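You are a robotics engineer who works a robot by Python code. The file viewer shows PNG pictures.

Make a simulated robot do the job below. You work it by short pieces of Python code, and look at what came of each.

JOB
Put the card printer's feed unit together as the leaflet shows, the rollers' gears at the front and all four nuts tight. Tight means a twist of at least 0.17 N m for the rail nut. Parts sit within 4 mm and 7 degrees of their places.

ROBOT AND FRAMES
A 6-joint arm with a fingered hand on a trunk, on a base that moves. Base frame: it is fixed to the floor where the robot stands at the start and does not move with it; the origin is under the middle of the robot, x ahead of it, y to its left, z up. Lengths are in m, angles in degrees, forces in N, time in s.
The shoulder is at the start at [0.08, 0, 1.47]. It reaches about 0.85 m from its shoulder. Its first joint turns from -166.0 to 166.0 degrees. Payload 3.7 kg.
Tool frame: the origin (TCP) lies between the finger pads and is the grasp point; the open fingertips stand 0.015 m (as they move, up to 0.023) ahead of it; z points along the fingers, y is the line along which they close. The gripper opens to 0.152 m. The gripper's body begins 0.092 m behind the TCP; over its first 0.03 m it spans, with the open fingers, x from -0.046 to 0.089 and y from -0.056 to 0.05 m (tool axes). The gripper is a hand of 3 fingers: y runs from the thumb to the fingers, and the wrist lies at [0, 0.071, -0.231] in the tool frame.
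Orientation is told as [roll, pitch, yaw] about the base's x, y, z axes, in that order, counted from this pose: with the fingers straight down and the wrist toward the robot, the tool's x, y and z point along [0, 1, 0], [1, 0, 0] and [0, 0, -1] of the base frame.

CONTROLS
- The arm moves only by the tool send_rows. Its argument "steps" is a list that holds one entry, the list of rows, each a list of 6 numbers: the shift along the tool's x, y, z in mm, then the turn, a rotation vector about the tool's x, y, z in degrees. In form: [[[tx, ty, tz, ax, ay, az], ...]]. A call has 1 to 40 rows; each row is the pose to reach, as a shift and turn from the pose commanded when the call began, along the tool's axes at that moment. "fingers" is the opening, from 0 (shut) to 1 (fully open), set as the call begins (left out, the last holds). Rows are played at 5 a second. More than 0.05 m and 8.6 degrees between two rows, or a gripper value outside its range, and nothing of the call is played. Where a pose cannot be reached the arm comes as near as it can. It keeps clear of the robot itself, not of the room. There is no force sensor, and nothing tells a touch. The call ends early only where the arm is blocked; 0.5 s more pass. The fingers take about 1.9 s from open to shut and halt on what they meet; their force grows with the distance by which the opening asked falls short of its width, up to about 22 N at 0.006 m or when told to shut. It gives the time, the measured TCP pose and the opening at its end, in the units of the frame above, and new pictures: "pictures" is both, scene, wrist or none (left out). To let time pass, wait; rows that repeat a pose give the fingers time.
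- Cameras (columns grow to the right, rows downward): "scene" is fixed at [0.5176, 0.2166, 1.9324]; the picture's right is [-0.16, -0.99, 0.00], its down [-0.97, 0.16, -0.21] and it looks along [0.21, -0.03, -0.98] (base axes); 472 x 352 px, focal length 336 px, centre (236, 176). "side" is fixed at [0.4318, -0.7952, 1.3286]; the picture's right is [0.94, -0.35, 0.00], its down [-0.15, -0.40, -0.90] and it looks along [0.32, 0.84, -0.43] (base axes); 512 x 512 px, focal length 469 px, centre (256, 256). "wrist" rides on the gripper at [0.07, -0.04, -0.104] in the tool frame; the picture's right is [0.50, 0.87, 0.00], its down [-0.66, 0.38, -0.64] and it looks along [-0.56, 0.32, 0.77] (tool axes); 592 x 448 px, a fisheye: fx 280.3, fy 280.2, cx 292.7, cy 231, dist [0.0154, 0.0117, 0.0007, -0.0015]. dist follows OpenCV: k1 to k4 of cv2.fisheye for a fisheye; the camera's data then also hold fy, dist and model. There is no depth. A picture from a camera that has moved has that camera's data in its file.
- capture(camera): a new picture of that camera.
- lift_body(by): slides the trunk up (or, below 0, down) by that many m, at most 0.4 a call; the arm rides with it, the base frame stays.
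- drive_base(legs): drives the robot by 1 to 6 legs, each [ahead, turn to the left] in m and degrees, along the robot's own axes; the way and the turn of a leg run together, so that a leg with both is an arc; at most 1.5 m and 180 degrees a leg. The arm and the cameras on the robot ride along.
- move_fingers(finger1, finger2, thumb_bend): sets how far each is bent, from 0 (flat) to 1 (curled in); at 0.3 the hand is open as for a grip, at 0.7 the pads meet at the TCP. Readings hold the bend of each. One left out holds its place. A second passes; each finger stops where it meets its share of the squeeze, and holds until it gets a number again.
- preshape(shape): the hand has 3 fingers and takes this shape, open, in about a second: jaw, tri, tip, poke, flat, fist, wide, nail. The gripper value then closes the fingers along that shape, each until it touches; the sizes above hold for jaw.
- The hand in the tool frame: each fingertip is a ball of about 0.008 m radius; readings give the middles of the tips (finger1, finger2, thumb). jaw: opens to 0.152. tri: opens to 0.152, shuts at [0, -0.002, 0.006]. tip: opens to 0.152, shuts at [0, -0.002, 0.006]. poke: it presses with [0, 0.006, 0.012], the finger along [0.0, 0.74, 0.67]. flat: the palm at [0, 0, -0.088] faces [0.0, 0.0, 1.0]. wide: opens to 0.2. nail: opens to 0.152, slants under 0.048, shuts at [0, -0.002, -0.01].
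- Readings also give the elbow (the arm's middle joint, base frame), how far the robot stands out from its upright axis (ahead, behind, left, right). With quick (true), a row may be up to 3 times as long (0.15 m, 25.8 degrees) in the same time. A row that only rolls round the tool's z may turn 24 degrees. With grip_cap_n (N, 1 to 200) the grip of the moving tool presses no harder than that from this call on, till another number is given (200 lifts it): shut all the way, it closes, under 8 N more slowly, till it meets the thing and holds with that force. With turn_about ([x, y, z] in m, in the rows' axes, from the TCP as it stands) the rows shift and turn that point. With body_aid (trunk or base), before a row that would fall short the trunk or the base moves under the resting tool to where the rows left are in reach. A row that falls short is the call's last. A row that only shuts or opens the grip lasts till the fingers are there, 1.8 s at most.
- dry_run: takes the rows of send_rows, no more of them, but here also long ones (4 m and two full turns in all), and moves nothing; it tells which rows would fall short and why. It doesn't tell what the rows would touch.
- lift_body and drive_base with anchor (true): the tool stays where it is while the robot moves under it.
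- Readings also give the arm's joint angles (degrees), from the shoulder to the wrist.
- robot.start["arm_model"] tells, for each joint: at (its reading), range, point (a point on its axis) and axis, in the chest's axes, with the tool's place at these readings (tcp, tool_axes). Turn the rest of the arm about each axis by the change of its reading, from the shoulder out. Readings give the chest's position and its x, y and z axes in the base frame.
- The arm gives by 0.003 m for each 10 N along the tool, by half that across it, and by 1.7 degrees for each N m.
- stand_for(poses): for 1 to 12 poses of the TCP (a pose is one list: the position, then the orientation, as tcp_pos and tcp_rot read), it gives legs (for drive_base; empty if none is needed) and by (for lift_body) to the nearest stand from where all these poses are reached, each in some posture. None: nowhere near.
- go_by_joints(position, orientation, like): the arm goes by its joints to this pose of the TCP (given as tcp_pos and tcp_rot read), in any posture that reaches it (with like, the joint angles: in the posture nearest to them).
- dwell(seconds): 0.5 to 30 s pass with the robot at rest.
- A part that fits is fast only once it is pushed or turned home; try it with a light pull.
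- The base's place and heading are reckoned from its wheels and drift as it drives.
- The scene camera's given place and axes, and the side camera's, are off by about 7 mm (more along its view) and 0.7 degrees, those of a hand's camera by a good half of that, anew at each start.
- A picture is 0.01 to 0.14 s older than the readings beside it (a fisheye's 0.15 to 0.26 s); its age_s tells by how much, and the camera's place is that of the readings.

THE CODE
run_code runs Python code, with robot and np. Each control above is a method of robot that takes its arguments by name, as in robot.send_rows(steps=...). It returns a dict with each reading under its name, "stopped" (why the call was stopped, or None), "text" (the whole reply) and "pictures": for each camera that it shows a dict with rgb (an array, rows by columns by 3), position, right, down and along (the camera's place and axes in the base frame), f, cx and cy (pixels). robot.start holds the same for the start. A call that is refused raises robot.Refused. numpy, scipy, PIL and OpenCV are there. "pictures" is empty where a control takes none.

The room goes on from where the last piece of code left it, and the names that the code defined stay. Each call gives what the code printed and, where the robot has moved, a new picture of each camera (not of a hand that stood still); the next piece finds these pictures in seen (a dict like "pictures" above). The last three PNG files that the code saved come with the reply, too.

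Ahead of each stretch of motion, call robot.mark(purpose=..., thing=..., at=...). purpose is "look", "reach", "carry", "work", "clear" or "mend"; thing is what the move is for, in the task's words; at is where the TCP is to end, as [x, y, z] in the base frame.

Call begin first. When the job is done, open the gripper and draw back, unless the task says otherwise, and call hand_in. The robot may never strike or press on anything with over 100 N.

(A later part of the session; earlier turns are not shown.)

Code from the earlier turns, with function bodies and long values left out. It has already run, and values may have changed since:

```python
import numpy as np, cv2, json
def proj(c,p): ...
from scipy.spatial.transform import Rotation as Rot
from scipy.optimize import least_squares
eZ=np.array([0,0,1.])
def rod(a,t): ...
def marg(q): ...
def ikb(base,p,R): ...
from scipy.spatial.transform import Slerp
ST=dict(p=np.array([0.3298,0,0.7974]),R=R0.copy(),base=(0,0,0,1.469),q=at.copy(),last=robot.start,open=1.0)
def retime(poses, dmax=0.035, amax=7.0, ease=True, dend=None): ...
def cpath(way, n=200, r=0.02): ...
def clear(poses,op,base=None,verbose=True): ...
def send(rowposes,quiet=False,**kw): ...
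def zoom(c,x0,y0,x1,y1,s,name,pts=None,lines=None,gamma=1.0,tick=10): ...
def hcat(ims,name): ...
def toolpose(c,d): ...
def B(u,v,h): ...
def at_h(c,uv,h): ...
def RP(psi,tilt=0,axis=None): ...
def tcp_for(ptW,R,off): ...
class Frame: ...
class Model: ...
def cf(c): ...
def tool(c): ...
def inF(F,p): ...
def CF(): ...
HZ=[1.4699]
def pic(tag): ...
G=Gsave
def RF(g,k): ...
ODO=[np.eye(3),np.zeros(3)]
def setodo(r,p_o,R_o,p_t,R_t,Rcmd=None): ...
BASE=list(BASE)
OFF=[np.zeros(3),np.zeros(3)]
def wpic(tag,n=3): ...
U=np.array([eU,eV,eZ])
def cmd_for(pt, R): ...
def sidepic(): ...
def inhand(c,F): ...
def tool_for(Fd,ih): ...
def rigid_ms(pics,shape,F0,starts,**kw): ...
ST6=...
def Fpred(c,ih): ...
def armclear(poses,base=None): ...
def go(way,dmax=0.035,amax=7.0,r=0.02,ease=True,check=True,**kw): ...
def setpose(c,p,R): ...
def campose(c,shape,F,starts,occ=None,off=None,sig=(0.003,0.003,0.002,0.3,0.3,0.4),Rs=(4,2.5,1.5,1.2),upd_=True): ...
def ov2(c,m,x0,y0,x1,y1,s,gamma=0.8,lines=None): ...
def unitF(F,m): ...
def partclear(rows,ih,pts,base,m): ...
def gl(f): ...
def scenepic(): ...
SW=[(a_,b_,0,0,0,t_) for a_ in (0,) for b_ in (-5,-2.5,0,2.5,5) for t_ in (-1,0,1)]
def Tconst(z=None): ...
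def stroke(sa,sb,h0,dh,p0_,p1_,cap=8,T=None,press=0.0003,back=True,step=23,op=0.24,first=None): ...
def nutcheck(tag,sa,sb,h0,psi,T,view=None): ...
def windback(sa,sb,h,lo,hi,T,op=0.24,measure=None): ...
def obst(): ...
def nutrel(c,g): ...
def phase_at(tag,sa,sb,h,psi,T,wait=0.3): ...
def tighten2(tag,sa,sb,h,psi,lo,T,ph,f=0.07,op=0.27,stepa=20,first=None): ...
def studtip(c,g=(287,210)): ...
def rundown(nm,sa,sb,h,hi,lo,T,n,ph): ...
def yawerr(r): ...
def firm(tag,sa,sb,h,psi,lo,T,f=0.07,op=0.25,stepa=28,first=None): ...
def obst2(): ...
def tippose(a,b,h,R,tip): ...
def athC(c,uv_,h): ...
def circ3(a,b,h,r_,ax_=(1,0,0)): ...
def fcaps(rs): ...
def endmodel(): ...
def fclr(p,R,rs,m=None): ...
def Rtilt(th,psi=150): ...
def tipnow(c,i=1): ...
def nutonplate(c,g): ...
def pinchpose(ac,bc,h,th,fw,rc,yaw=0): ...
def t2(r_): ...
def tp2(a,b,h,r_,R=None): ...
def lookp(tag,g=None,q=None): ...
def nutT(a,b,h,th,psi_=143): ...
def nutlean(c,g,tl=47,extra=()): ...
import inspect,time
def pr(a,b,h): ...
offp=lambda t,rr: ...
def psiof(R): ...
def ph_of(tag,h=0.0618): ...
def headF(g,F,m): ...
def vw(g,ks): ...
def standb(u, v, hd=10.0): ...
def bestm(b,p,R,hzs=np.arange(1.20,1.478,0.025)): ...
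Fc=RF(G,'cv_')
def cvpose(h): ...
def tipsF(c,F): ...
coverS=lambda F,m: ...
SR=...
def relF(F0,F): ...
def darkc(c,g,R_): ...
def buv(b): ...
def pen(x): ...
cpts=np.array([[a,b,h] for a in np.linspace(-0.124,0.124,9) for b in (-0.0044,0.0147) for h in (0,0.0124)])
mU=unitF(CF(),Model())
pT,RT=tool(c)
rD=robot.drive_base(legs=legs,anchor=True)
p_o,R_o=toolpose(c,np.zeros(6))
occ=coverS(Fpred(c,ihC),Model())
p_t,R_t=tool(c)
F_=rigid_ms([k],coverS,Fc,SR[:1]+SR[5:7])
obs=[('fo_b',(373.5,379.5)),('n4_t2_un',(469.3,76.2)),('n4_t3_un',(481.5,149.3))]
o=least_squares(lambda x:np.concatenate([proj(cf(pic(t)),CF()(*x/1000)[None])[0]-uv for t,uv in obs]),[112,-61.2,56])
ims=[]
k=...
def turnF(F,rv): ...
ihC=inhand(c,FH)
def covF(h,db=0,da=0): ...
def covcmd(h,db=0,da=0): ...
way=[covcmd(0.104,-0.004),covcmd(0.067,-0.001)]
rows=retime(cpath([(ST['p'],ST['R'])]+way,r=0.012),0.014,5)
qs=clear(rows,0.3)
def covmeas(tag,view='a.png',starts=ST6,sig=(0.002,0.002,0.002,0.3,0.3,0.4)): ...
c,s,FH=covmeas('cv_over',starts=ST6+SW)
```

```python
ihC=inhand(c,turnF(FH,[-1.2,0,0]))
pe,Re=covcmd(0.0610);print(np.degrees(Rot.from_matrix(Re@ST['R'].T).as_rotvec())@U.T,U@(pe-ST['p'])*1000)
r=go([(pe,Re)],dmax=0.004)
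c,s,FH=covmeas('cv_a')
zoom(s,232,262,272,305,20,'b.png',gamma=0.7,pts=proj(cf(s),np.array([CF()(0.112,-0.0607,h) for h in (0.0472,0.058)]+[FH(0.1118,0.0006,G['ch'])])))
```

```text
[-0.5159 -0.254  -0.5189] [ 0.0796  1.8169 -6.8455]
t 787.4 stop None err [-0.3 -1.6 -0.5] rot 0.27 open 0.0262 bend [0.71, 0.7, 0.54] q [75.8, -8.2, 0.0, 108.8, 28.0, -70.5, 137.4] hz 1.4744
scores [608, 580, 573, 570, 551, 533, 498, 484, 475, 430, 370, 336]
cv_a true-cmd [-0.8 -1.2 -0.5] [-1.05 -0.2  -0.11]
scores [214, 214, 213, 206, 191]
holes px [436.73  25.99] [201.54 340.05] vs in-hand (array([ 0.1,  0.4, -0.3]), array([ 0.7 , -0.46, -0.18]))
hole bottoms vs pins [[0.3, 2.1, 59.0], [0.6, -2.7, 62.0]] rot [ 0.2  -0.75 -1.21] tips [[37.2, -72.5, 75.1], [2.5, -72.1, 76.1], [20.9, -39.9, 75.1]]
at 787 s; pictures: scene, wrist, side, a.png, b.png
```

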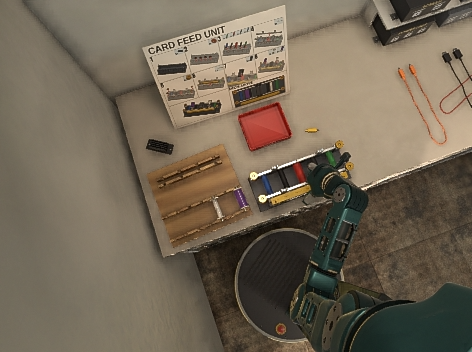

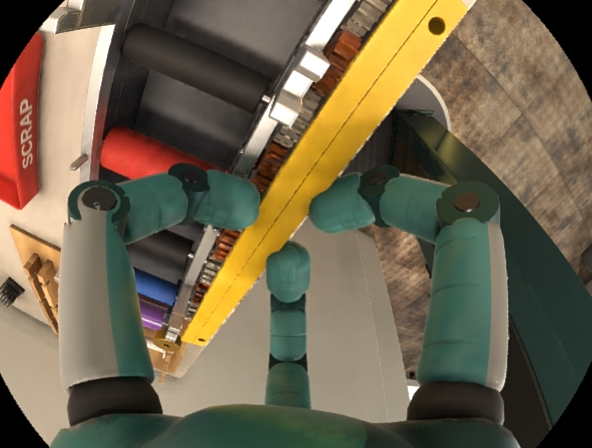

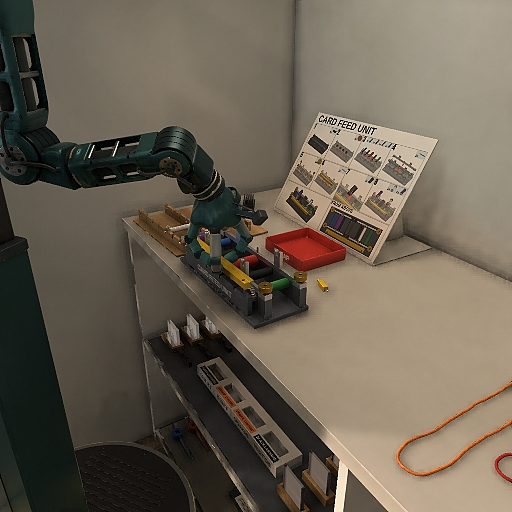

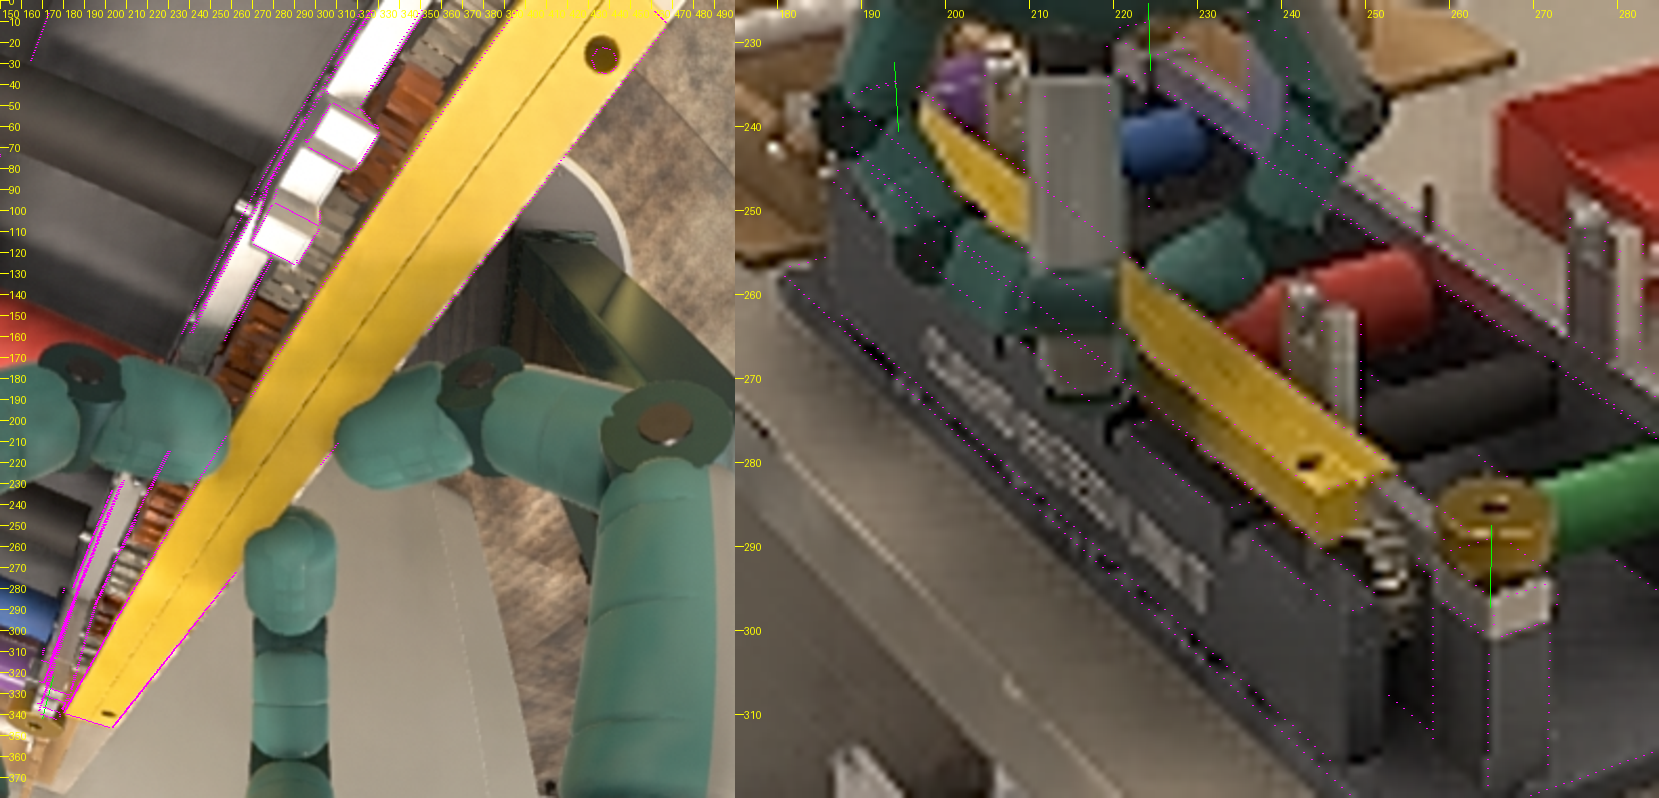

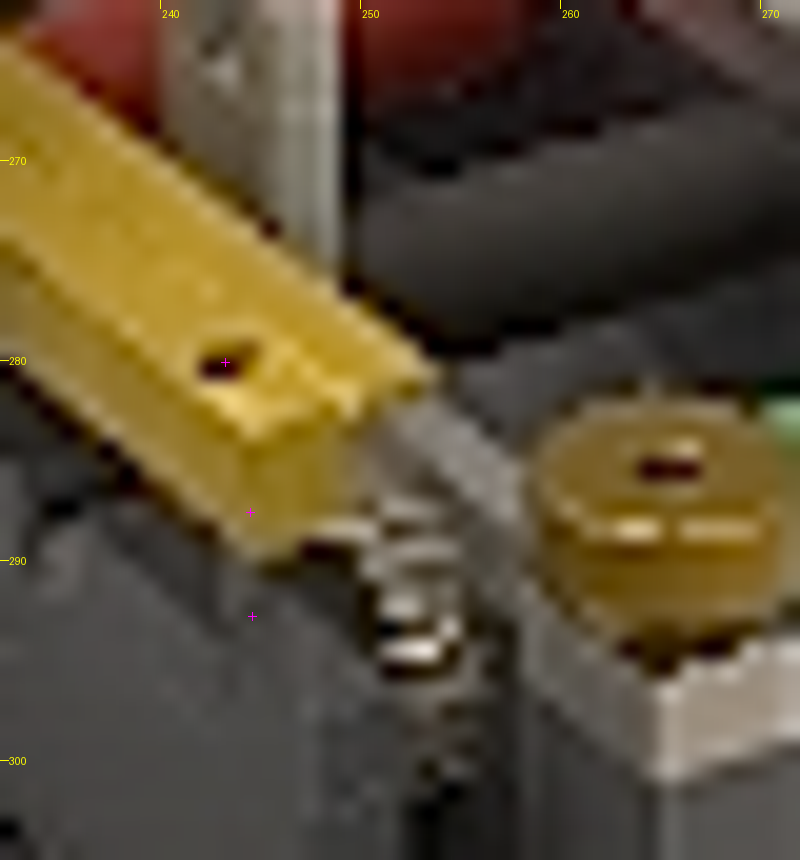

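```python
def covadj(FH,kyaw=1.0,dyaw=None,dh=0,kp=1.0):
    # command that moves the held cover onto the pins' line at its height + dh
    F=CF();q=np.mean([inF(F,FH(sa*0.1122-0.00045,0.0006,0)) for sa in (-1,1)],0);rv=relF(F,FH)[1];c0=F(*q)
    Q=rod(eZ,np.radians(-rv[2]*kyaw if dyaw is None else dyaw))@rod(F.M[1],np.radians(-rv[1]*kp))
    return c0+Q@(ST['p']-c0)+np.array([-q[0],-0.0607-q[1],dh])@F.M,Q@ST['R']
ihC=inhand(c,FH)
pe,Re=covadj(FH,dyaw=0.75,dh=0.0003);print(U@(pe-ST['p'])*1000)
r=send([((pe+ST['p'])/2,Slerp([0,1],Rot.from_matrix([ST['R'],Re]))(0.5).as_matrix()),(pe,Re)])
c,s,FH=covmeas('cv_b')
```

```text
[-0.3758  0.5586  0.0298]
t 788.3 stop None err [ 1.1 -2.1 -2.1] rot 0.49 open 0.0264 bend [0.71, 0.7, 0.54] q [76.1, -7.4, 0.0, 108.0, 28.8, -71.7, 136.8] hz 1.4744
scores [694, 690, 685, 683, 672, 642, 633, 602, 506, 469, 381, 346]
cv_b true-cmd [-0.3 -0.5 -0.6] [-1.19 -0.16  0.6 ]
scores [228, 226, 225, 213, 160]
holes px [435.77  25.63] [201.21 340.89] vs in-hand (array([-0.2,  0.1, -0.4]), array([1.9 , 0.56, 0.22]))
hole bottoms vs pins [[0.1, -0.3, 61.6], [0.5, 1.5, 59.2]] rot [1.95 0.63 0.46] tips [[37.7, -70.7, 74.8], [3.0, -71.2, 76.3], [20.6, -38.6, 75.0]]
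at 788 s; pictures: scene, wrist, side, a.png
```

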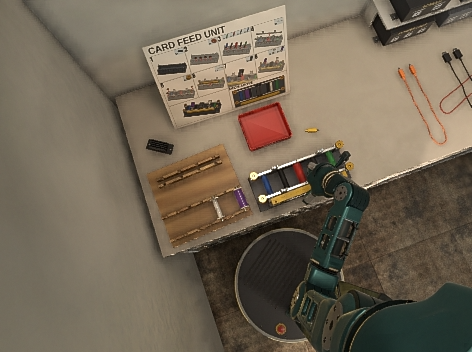

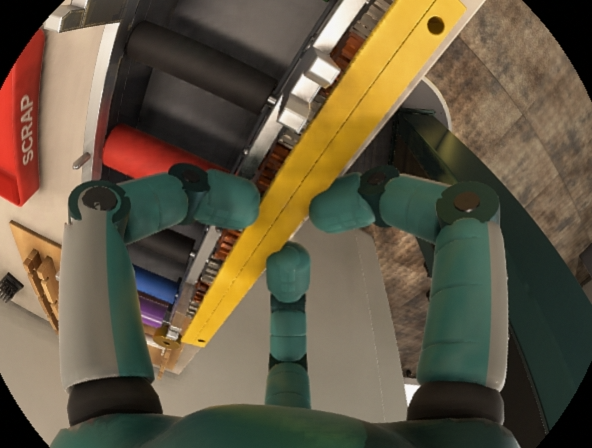

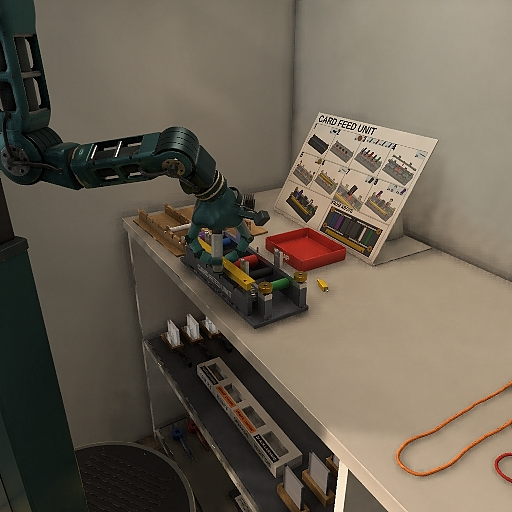

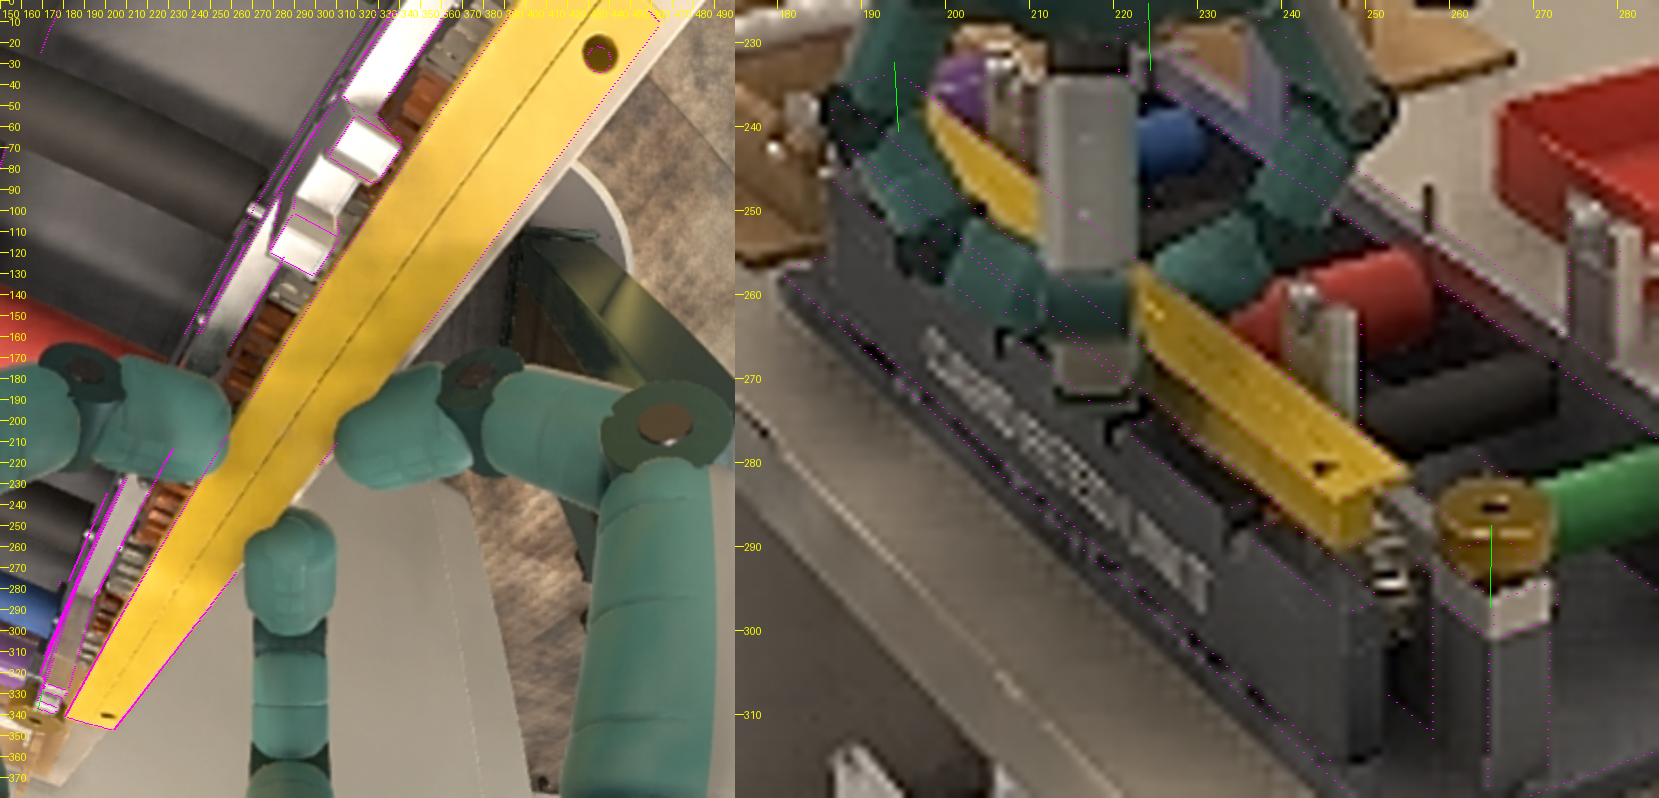

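```python
ihC=inhand(c,FH);p0_=ST['p'].copy();d_=np.array([-0.0003,-0.0002,0])@CF().M
r=send([(p0_+d_-eZ*z,ST['R']) for z in (0.001,0.002,0.0032,0.0045)])
c,s,FH=covmeas('cv_c')
```

```text
t 789.6 stop None err [ 0.8 -0.   1.1] rot 0.49 open 0.0264 bend [0.71, 0.7, 0.54] q [76.0, -7.6, 0.0, 107.4, 28.9, -70.9, 136.5] hz 1.4744
scores [716, 716, 656, 631, 605, 588, 567, 537, 477, 442, 430, 363]
cv_c true-cmd [-0.5 -1.   0.5] [-1.37 -0.16  0.59]
scores [220, 220, 220, 207, 204]
holes px [438.26  26.44] [201.81 338.82] vs in-hand (array([ 0.2, -0.1, -0.6]), array([ 0.88, -0.9 , -0.04]))
hole bottoms vs pins [[-0.2, -0.9, 55.8], [0.2, 0.6, 56.9]] rot [ 2.65 -0.27  0.38] tips [[37.2, -71.4, 71.4], [2.5, -71.9, 72.9], [20.1, -39.3, 71.5]]
at 790 s; pictures: scene, wrist, side, a.png
```

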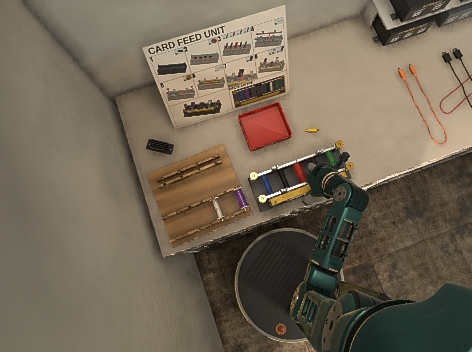

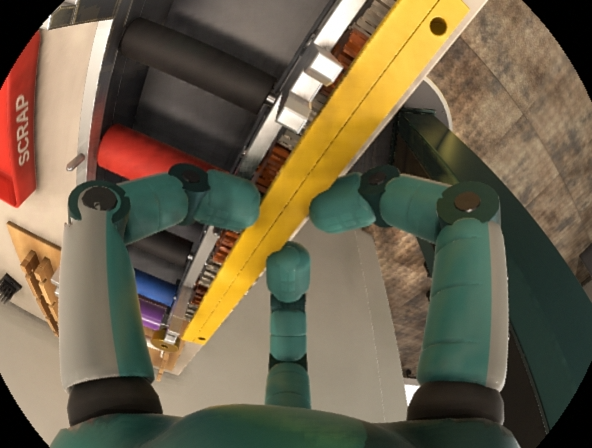

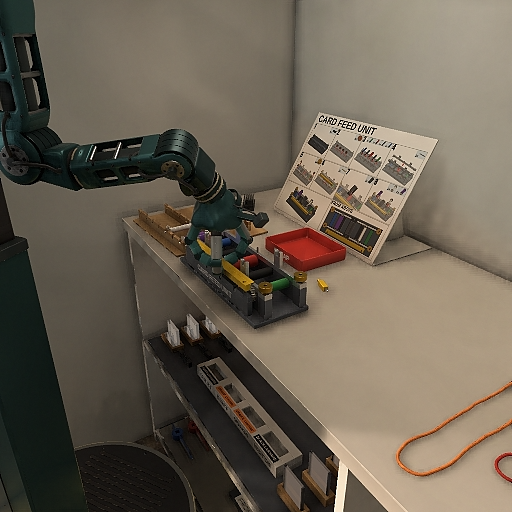

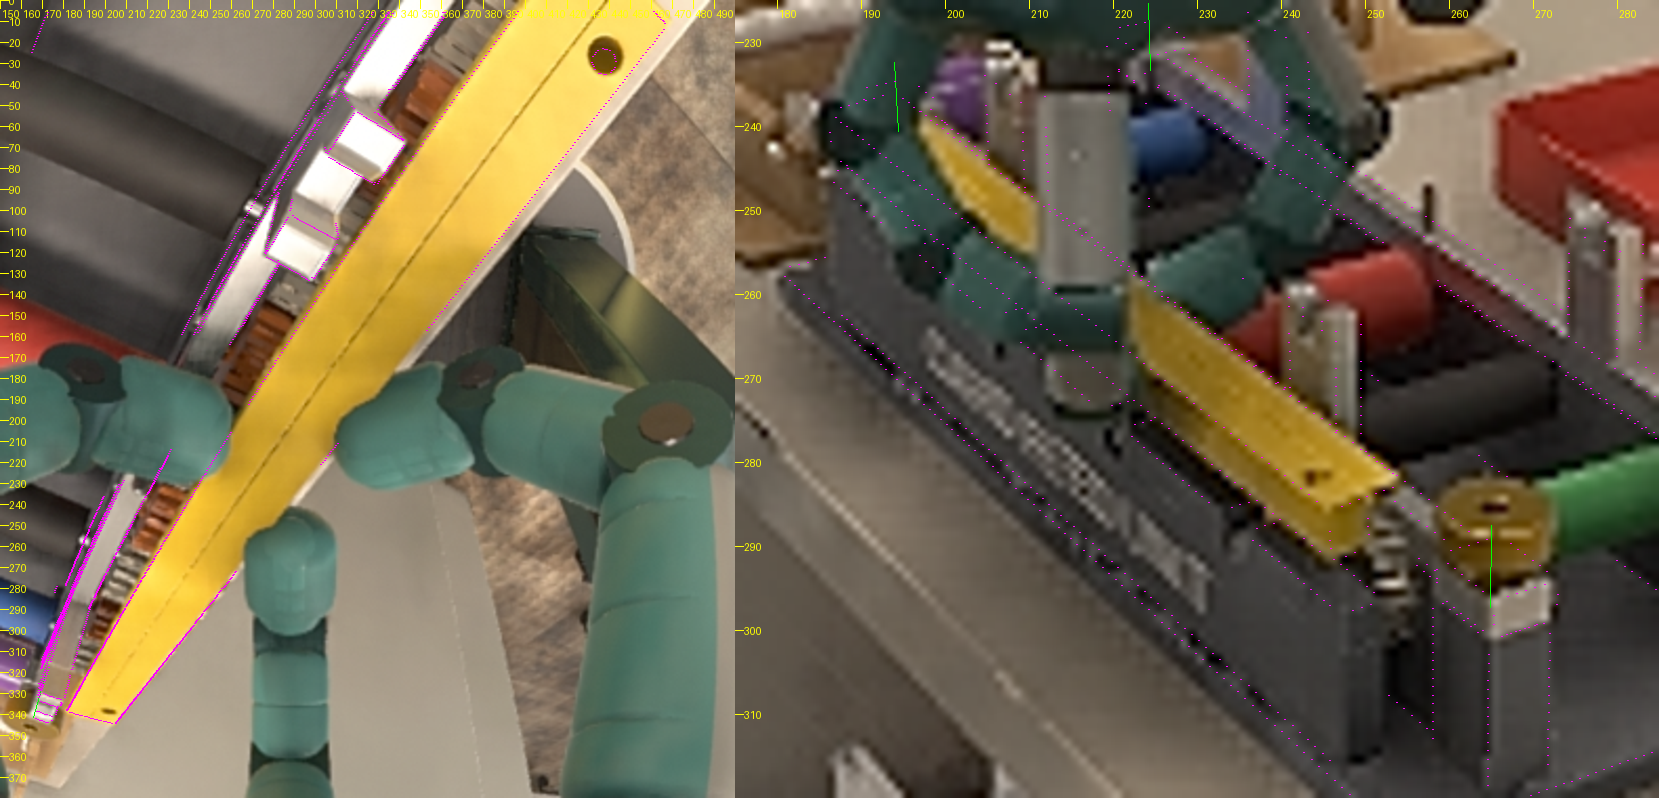

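```python
ihC=inhand(c,FH);p0_=ST['p'].copy()
r=send([(p0_-eZ*z,ST['R']) for z in (0.001,0.002,0.003)])
c,s,FH=covmeas('cv_d')
zoom(s,232,262,272,305,20,'b.png',gamma=0.7,pts=proj(cf(s),np.array([CF()(0.112,-0.0607,h) for h in (0.0472,0.058)]+[FH(0.1118,0.0006,G['ch'])])))
```

```text
t 790.7 stop None err [ 0.6 -1.3 -0. ] rot 0.49 open 0.0262 bend [0.71, 0.7, 0.54] q [76.2, -7.6, 0.0, 106.7, 29.1, -70.4, 136.0] hz 1.4744
scores [692, 686, 684, 661, 608, 603, 569, 519, 461, 416, 416, 350]
cv_d true-cmd [ 0.1 -1.2  0.6] [-1.51 -0.16  0.54]
scores [216, 215, 215, 203, 192]
holes px [437.04  26.18] [201.86 339.74] vs in-hand (array([-0. ,  0. , -0.1]), array([ 0.21,  0.52, -0.07]))
hole bottoms vs pins [[0.3, -0.8, 53.8], [0.7, 0.3, 52.8]] rot [2.72 0.25 0.27] tips [[37.7, -71.6, 68.5], [3.0, -72.0, 70.1], [20.6, -39.4, 68.5]]
at 791 s; pictures: scene, wrist, side, a.png, b.png
```

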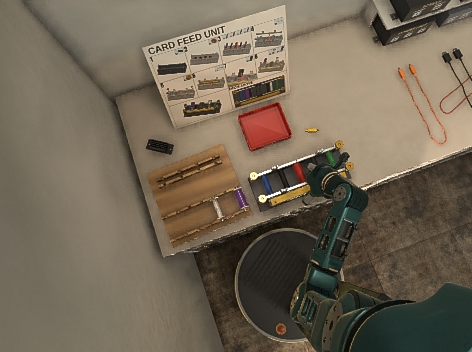

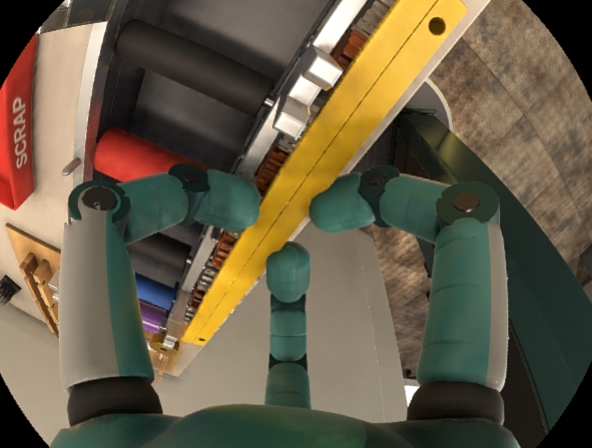

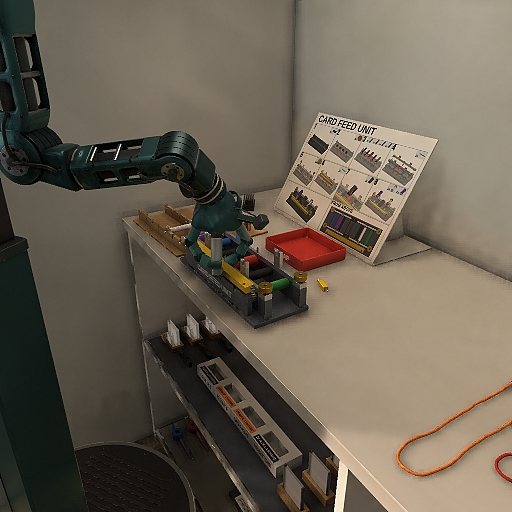

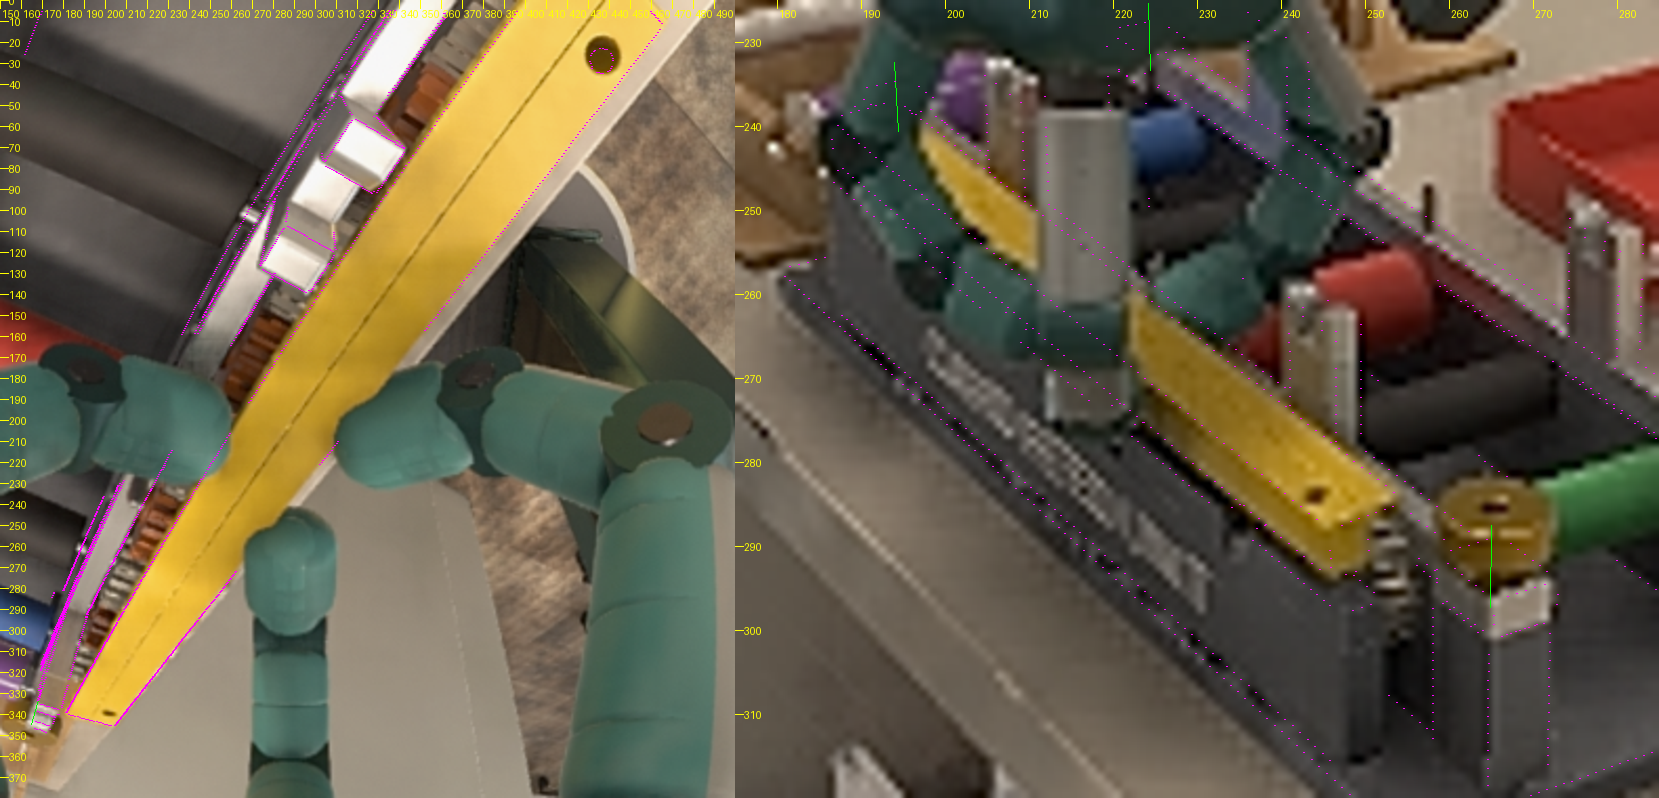

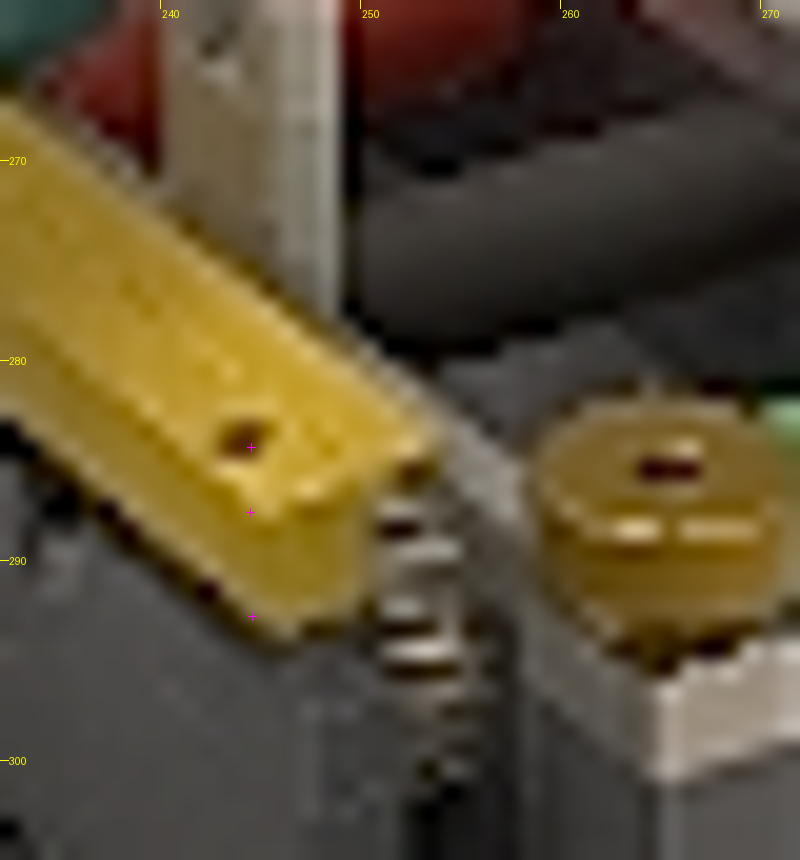

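```python
ihC=inhand(c,FH);p0_=ST['p'].copy()
r=send([(p0_-eZ*z,ST['R']) for z in (0.0012,0.0024)])
robot.mark(purpose='clear',thing='gear cover',at=(ST['p']+eZ*0.008).tolist())
p0_=ST['p'].copy()
r=send([(p0_+eZ*z,ST['R']) for z in (0,0.0005,0.002,0.005,0.008)],fingers=0.23)
def covseat(tag,h0=0.0475,view='a.png',starts=ST6):
    time.sleep(0.7);c=wpic(tag);s=sidepic();campose(c,unitF,CF(),starts,occ=coverS(covF(h0),Model()),sig=(0.002,0.002,0.002,0.3,0.3,0.4))
    FH=rigid_ms([c,s],coverS,covF(h0),SR+[(0,0,3,0,0,0),(0,0,4,0,0,0)],sig=(0.001,0.001,0.003,3,2,0.5),occ=mU)
    print('hole bottoms vs pins',[(inF(CF(),FH(sa*0.1122-0.00045,0.0006,0))*1000-[sa*112,-60.7,0]).round(1).tolist() for sa in (-1,1)],'rot',relF(CF(),FH)[1],'tips',tipsF(c,CF()))
    m_=coverS(FH,unitF(CF(),Model()));hcat([ov2(c,m_,150,0,500,380,2.1),ov2(s,m_,175,225,285,320,8.4)],view);return c,s,FH
c,s,FH=covseat('cv_e')
zoom(s,232,262,272,305,20,'b.png',gamma=0.7,pts=proj(cf(s),np.array([CF()(0.112,-0.0607,h) for h in (0.0472,0.058)]+[FH(0.1118,0.0006,G['ch'])])))
```

```text
t 791.6 stop None err [ 1.2 -0.5 -0.5] rot 0.27 open 0.0269 bend [0.71, 0.7, 0.54] q [76.2, -7.7, 0.0, 106.3, 29.4, -69.8, 135.7] hz 1.475
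t 793.7 stop None err [-0.6 -1.5  0.1] rot 0.58 open 0.0349 bend [0.66, 0.67, 0.52] q [76.2, -7.8, 0.0, 107.9, 29.0, -71.2, 136.5] hz 1.475
scores [751, 746, 726, 713, 704, 690, 653, 619, 471, 445, 389, 357]
cv_e true-cmd [-0.4 -1.3 -0.5] [-1.26 -0.25  0.56]
scores [255, 254, 254, 254, 254, 254, 254, 254, 252, 250, 247]
hole bottoms vs pins [[0.5, -0.3, 47.9], [0.9, 0.1, 47.5]] rot [0.83 0.11 0.1 ] tips [[41.8, -75.6, 71.4], [-1.7, -74.6, 73.0], [20.8, -35.6, 72.0]]
at 794 s; pictures: scene, wrist, side, a.png, b.png
```

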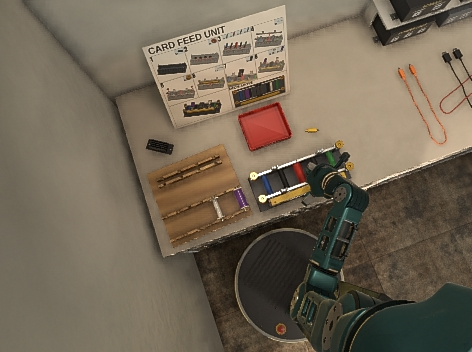

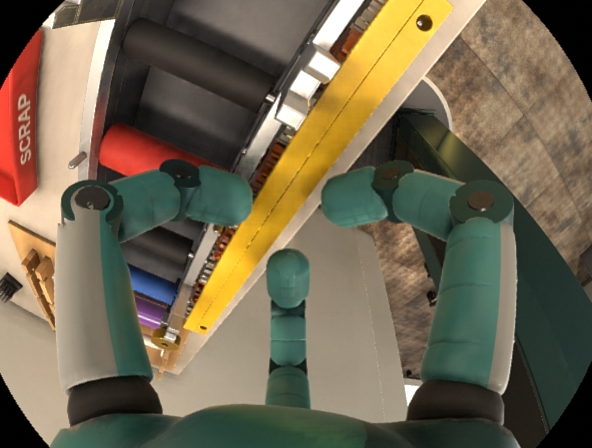

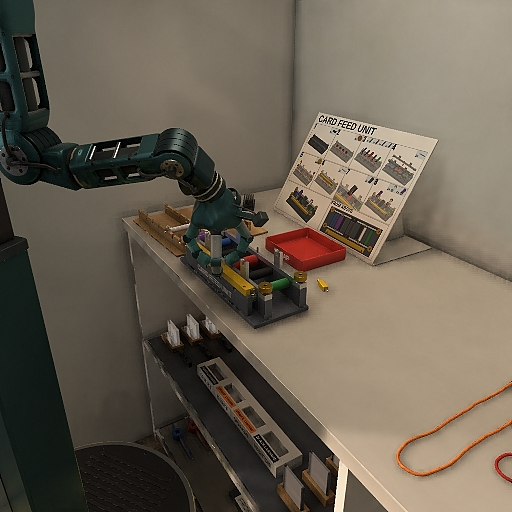

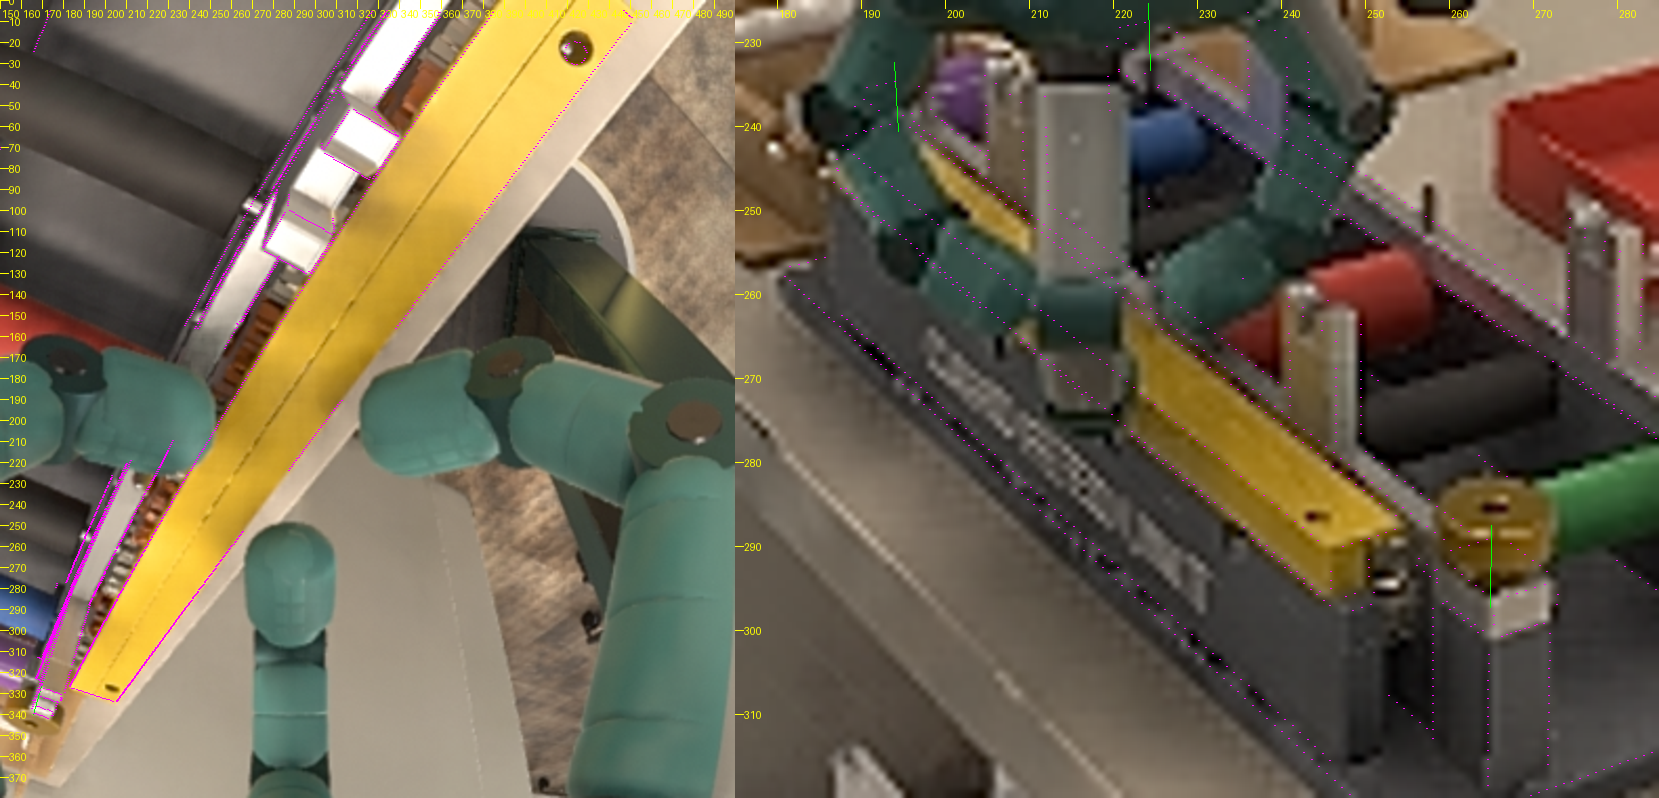

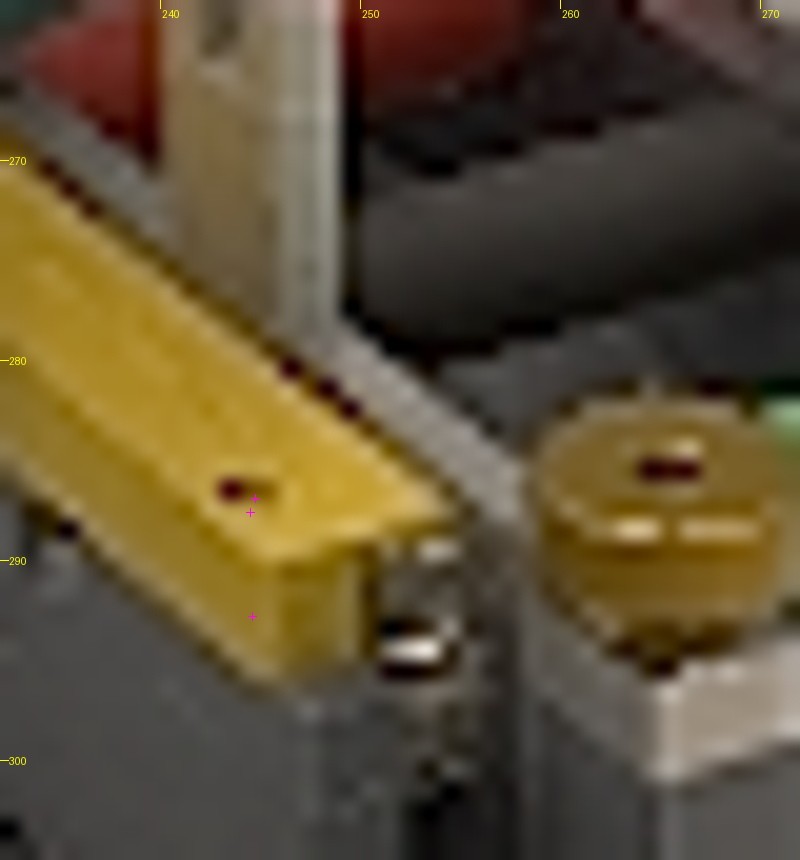

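```python
c_e=c;s_e=s;FH_e=FH
eA,eB=CF().M[0],CF().M[1];p0_=ST['p'].copy();R_=rod(eB,np.radians(-1.6))@ST['R']
robot.mark(purpose='work',thing='gear cover',at=(p0_+eB*0.0145-eZ*0.005).tolist())
r=send([(p0_+eB*0.006+eZ*0.002,R_),(p0_+eB*0.0135+eZ*0.002,R_),(p0_+eB*0.0145-eZ*0.001,R_),(p0_+eB*0.0145-eZ*0.0035,R_),(p0_+eB*0.0145-eZ*0.0052,R_)])
c,s,FH=covseat('cv_f',starts=ST6+[(0,0,3,0,0,0),(0,0,-3,0,0,0)])
from skimage.registration import phase_cross_correlation
```

```text
t 794.9 stop None err [ 0.8 -1.7  0.9] rot 0.45 open 0.0349 bend [0.67, 0.67, 0.53] q [72.9, -6.3, 0.0, 106.0, 26.4, -68.5, 138.6] hz 1.476
scores [848, 847, 781, 779, 772, 696, 684, 683, 671, 598, 553, 535, 523, 505]
cv_f true-cmd [-0.  -0.7  2. ] [-0.92  0.02  0.61]
scores [249, 248, 247, 247, 243, 241, 241, 241, 240, 240, 205]
hole bottoms vs pins [[1.1, -1.4, 48.1], [1.5, -0.3, 47.2]] rot [-1.8   0.24  0.27] tips [[42.5, -60.0, 70.1], [-2.4, -59.5, 71.5], [20.9, -20.6, 69.5]]
Traceback (most recent call last):
  File "code333", line 6, in <module>
    from skimage.registration import phase_cross_correlation
ModuleNotFoundError: No module named 'skimage'
at 795 s; pictures: scene, wrist, side, a.png
```

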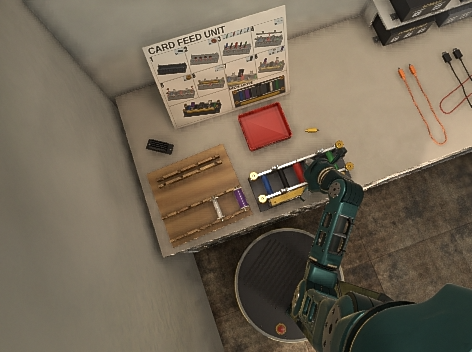

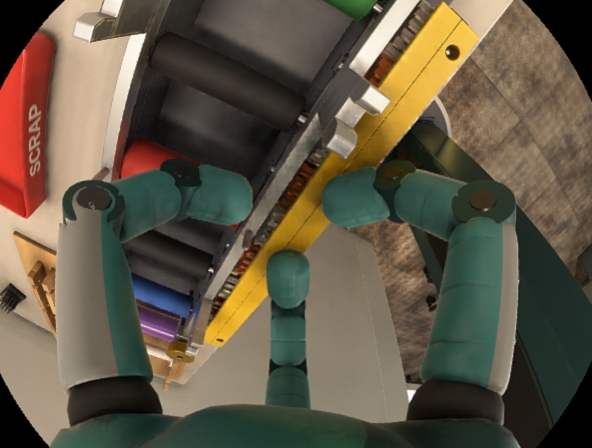

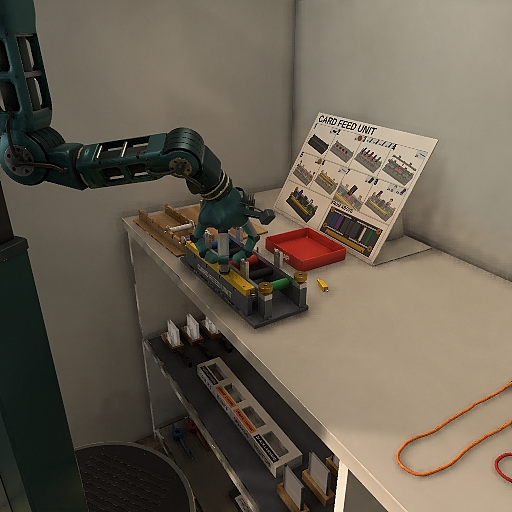

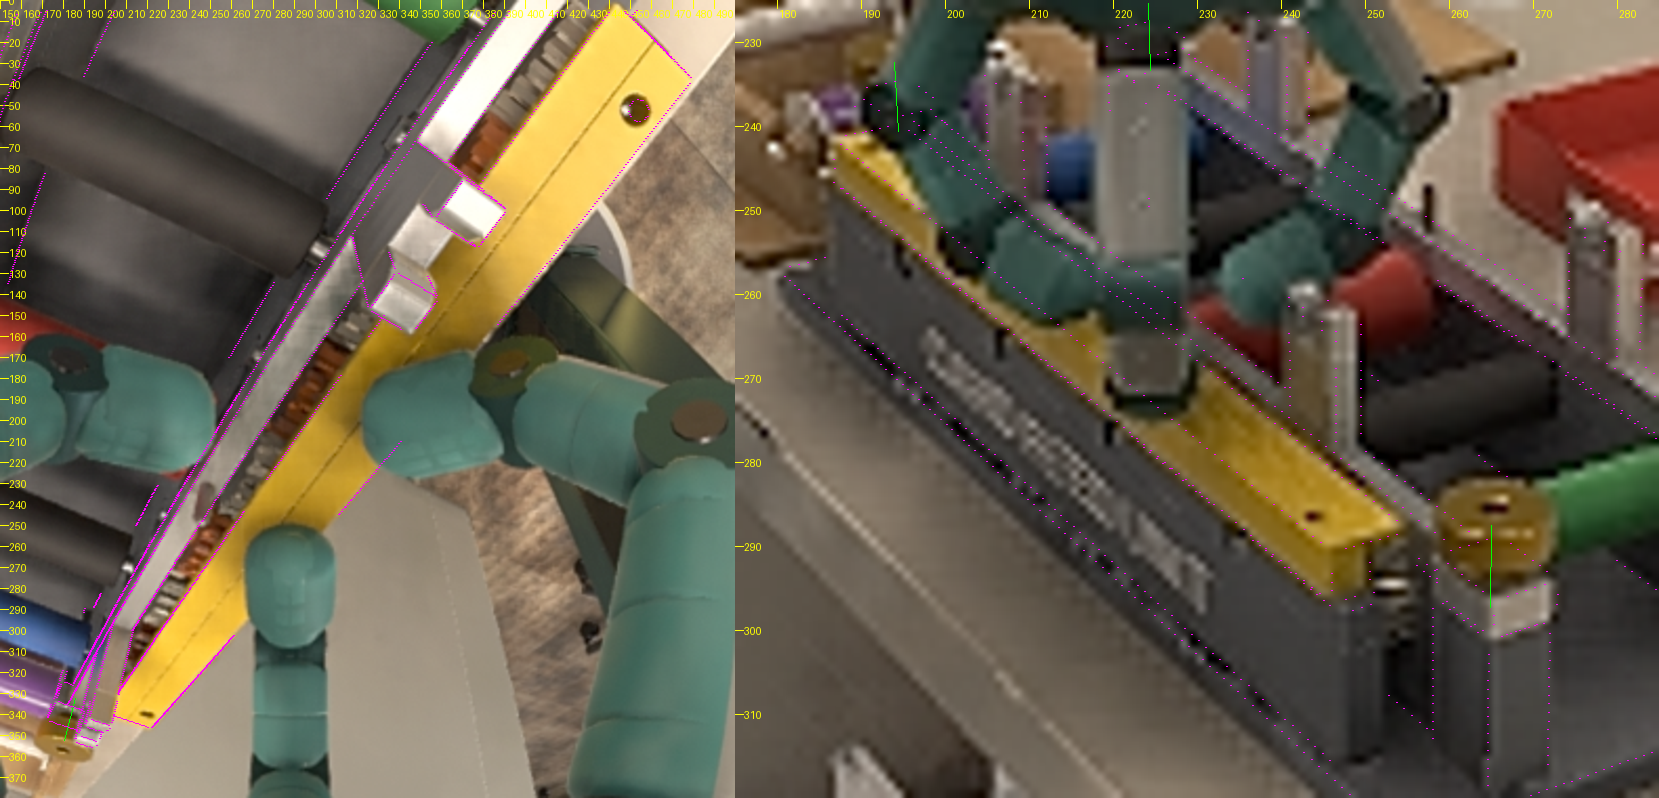

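```python
Fh=RF(G,'hd_');RH=RP(G['hd_th']-90)
oH=np.array([0,0.0053-0.0065-G['hfL'],0.006])   # head's middle at tip height, in the tool frame
def hdpose(h): return tcp_for(Fh(0,0,h),RH,oH),RH
print(U@RH[:,1],U@Fh.M[0])
for hz in (1.476,):
    print([(h,(lambda q:None if q is None else (round(marg(q)),round(q[3])))(ikb((*BASE,hz),*hdpose(h)))) for h in (0.17,0.19,0.21,0.23,0.25)])
for hz in (1.32,1.30,1.28,1.26):
    print(hz,[(h,(lambda q:None if q is None else (round(marg(q)),round(q[3])))(ikb((*BASE,hz),*hdpose(h)))) for h in (0.02,0.05)])
    clear([hdpose(0.02),hdpose(0.05)],0.5,base=(*BASE,hz))
p1_,R1_=hdpose(0.235)
rows=retime(cpath([(ST['p'],ST['R']),(ST['p']+0.055*eZ,ST['R']),(p1_,R1_)],r=0.03),0.04,7.5);print(len(rows));qs=clear(rows[3:],0.3);print(armclear(rows))
obs=[]
ims=[]
for t in ('cv_e','cv_over','cv_hov','cv_f'):
    k=pic(t);sb=1 if t!='cv_f' else -1;P_=np.array([CF()(0,sb*G['bw'],h) for h in (0.0566,0.0666,0.0706)]);uv=proj(cf(k),P_);m_=uv.mean(0).astype(int);ims.append(zoom(k,m_[0]-20,m_[1]-20,m_[0]+20,m_[1]+20,8,None,pts=uv,gamma=0.8))
P_=np.array([CF()(0,G['bw'],h) for h in (0.0566,0.0666,0.0706)]);uv=proj(cf(s),P_);m_=uv.mean(0).astype(int);ims.append(zoom(s,m_[0]-10,m_[1]-10,m_[0]+10,m_[1]+10,16,None,pts=uv,gamma=0.8))
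hcat(ims,'a.png')
```

```text
[ 0.8354 -0.5496  0.    ] [ 0.8354 -0.5496  0.    ]
[(0.17, (37, 39)), (0.19, (35, 44)), (0.21, (32, 49)), (0.23, (31, 52)), (0.25, (29, 55))]
1.32 [(0.02, (36, 40)), (0.05, (33, 48))]
clear {'bench': 0.006, 'wall': 0.057, 'irack': 0.017, 'head': -0.011, 'leaf': 0.015}
qmin [ 16.  51.   0.  40.  25. -67. 136.] qmax [ 16.  51.   0.  48.  27. -61. 139.] nan 0 maxstep 7.4
1.3 [(0.02, (34, 46)), (0.05, (31, 52))]
clear {'bench': 0.006, 'wall': 0.057, 'irack': 0.017, 'head': -0.011, 'leaf': 0.015}
qmin [ 16.  51.   0.  46.  25. -71. 138.] qmax [ 16.  51.   0.  52.  26. -65. 141.] nan 0 maxstep 5.9
1.28 [(0.02, (32, 50)), (0.05, (29, 55))]
clear {'bench': 0.006, 'wall': 0.057, 'irack': 0.017, 'head': -0.011, 'leaf': 0.015}
qmin [ 16.  51.   0.  50.  24. -74. 140.] qmax [ 16.  52.   0.  55.  25. -69. 143.] nan 0 maxstep 5.1
1.26 [(0.02, (30, 53)), (0.05, (28, 57))]
clear {'bench': 0.006, 'wall': 0.057, 'irack': 0.017, 'head': -0.011, 'leaf': 0.015}
qmin [ 16.  51.   0.  53.  24. -77. 142.] qmax [ 16.  53.   0.  57.  24. -72. 144.] nan 0 maxstep 4.8
16
clear {'chassis': 0.049, 'railB': 0.027, 'railF': 0.03}
qmin [ 16.  -2.   0.  53.  18. -85. 142.] qmax [ 57.  51.   0. 118.  24. -72. 157.] nan 0 maxstep 10.5
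0.15412287434148814
at 795 s; pictures: a.png
```

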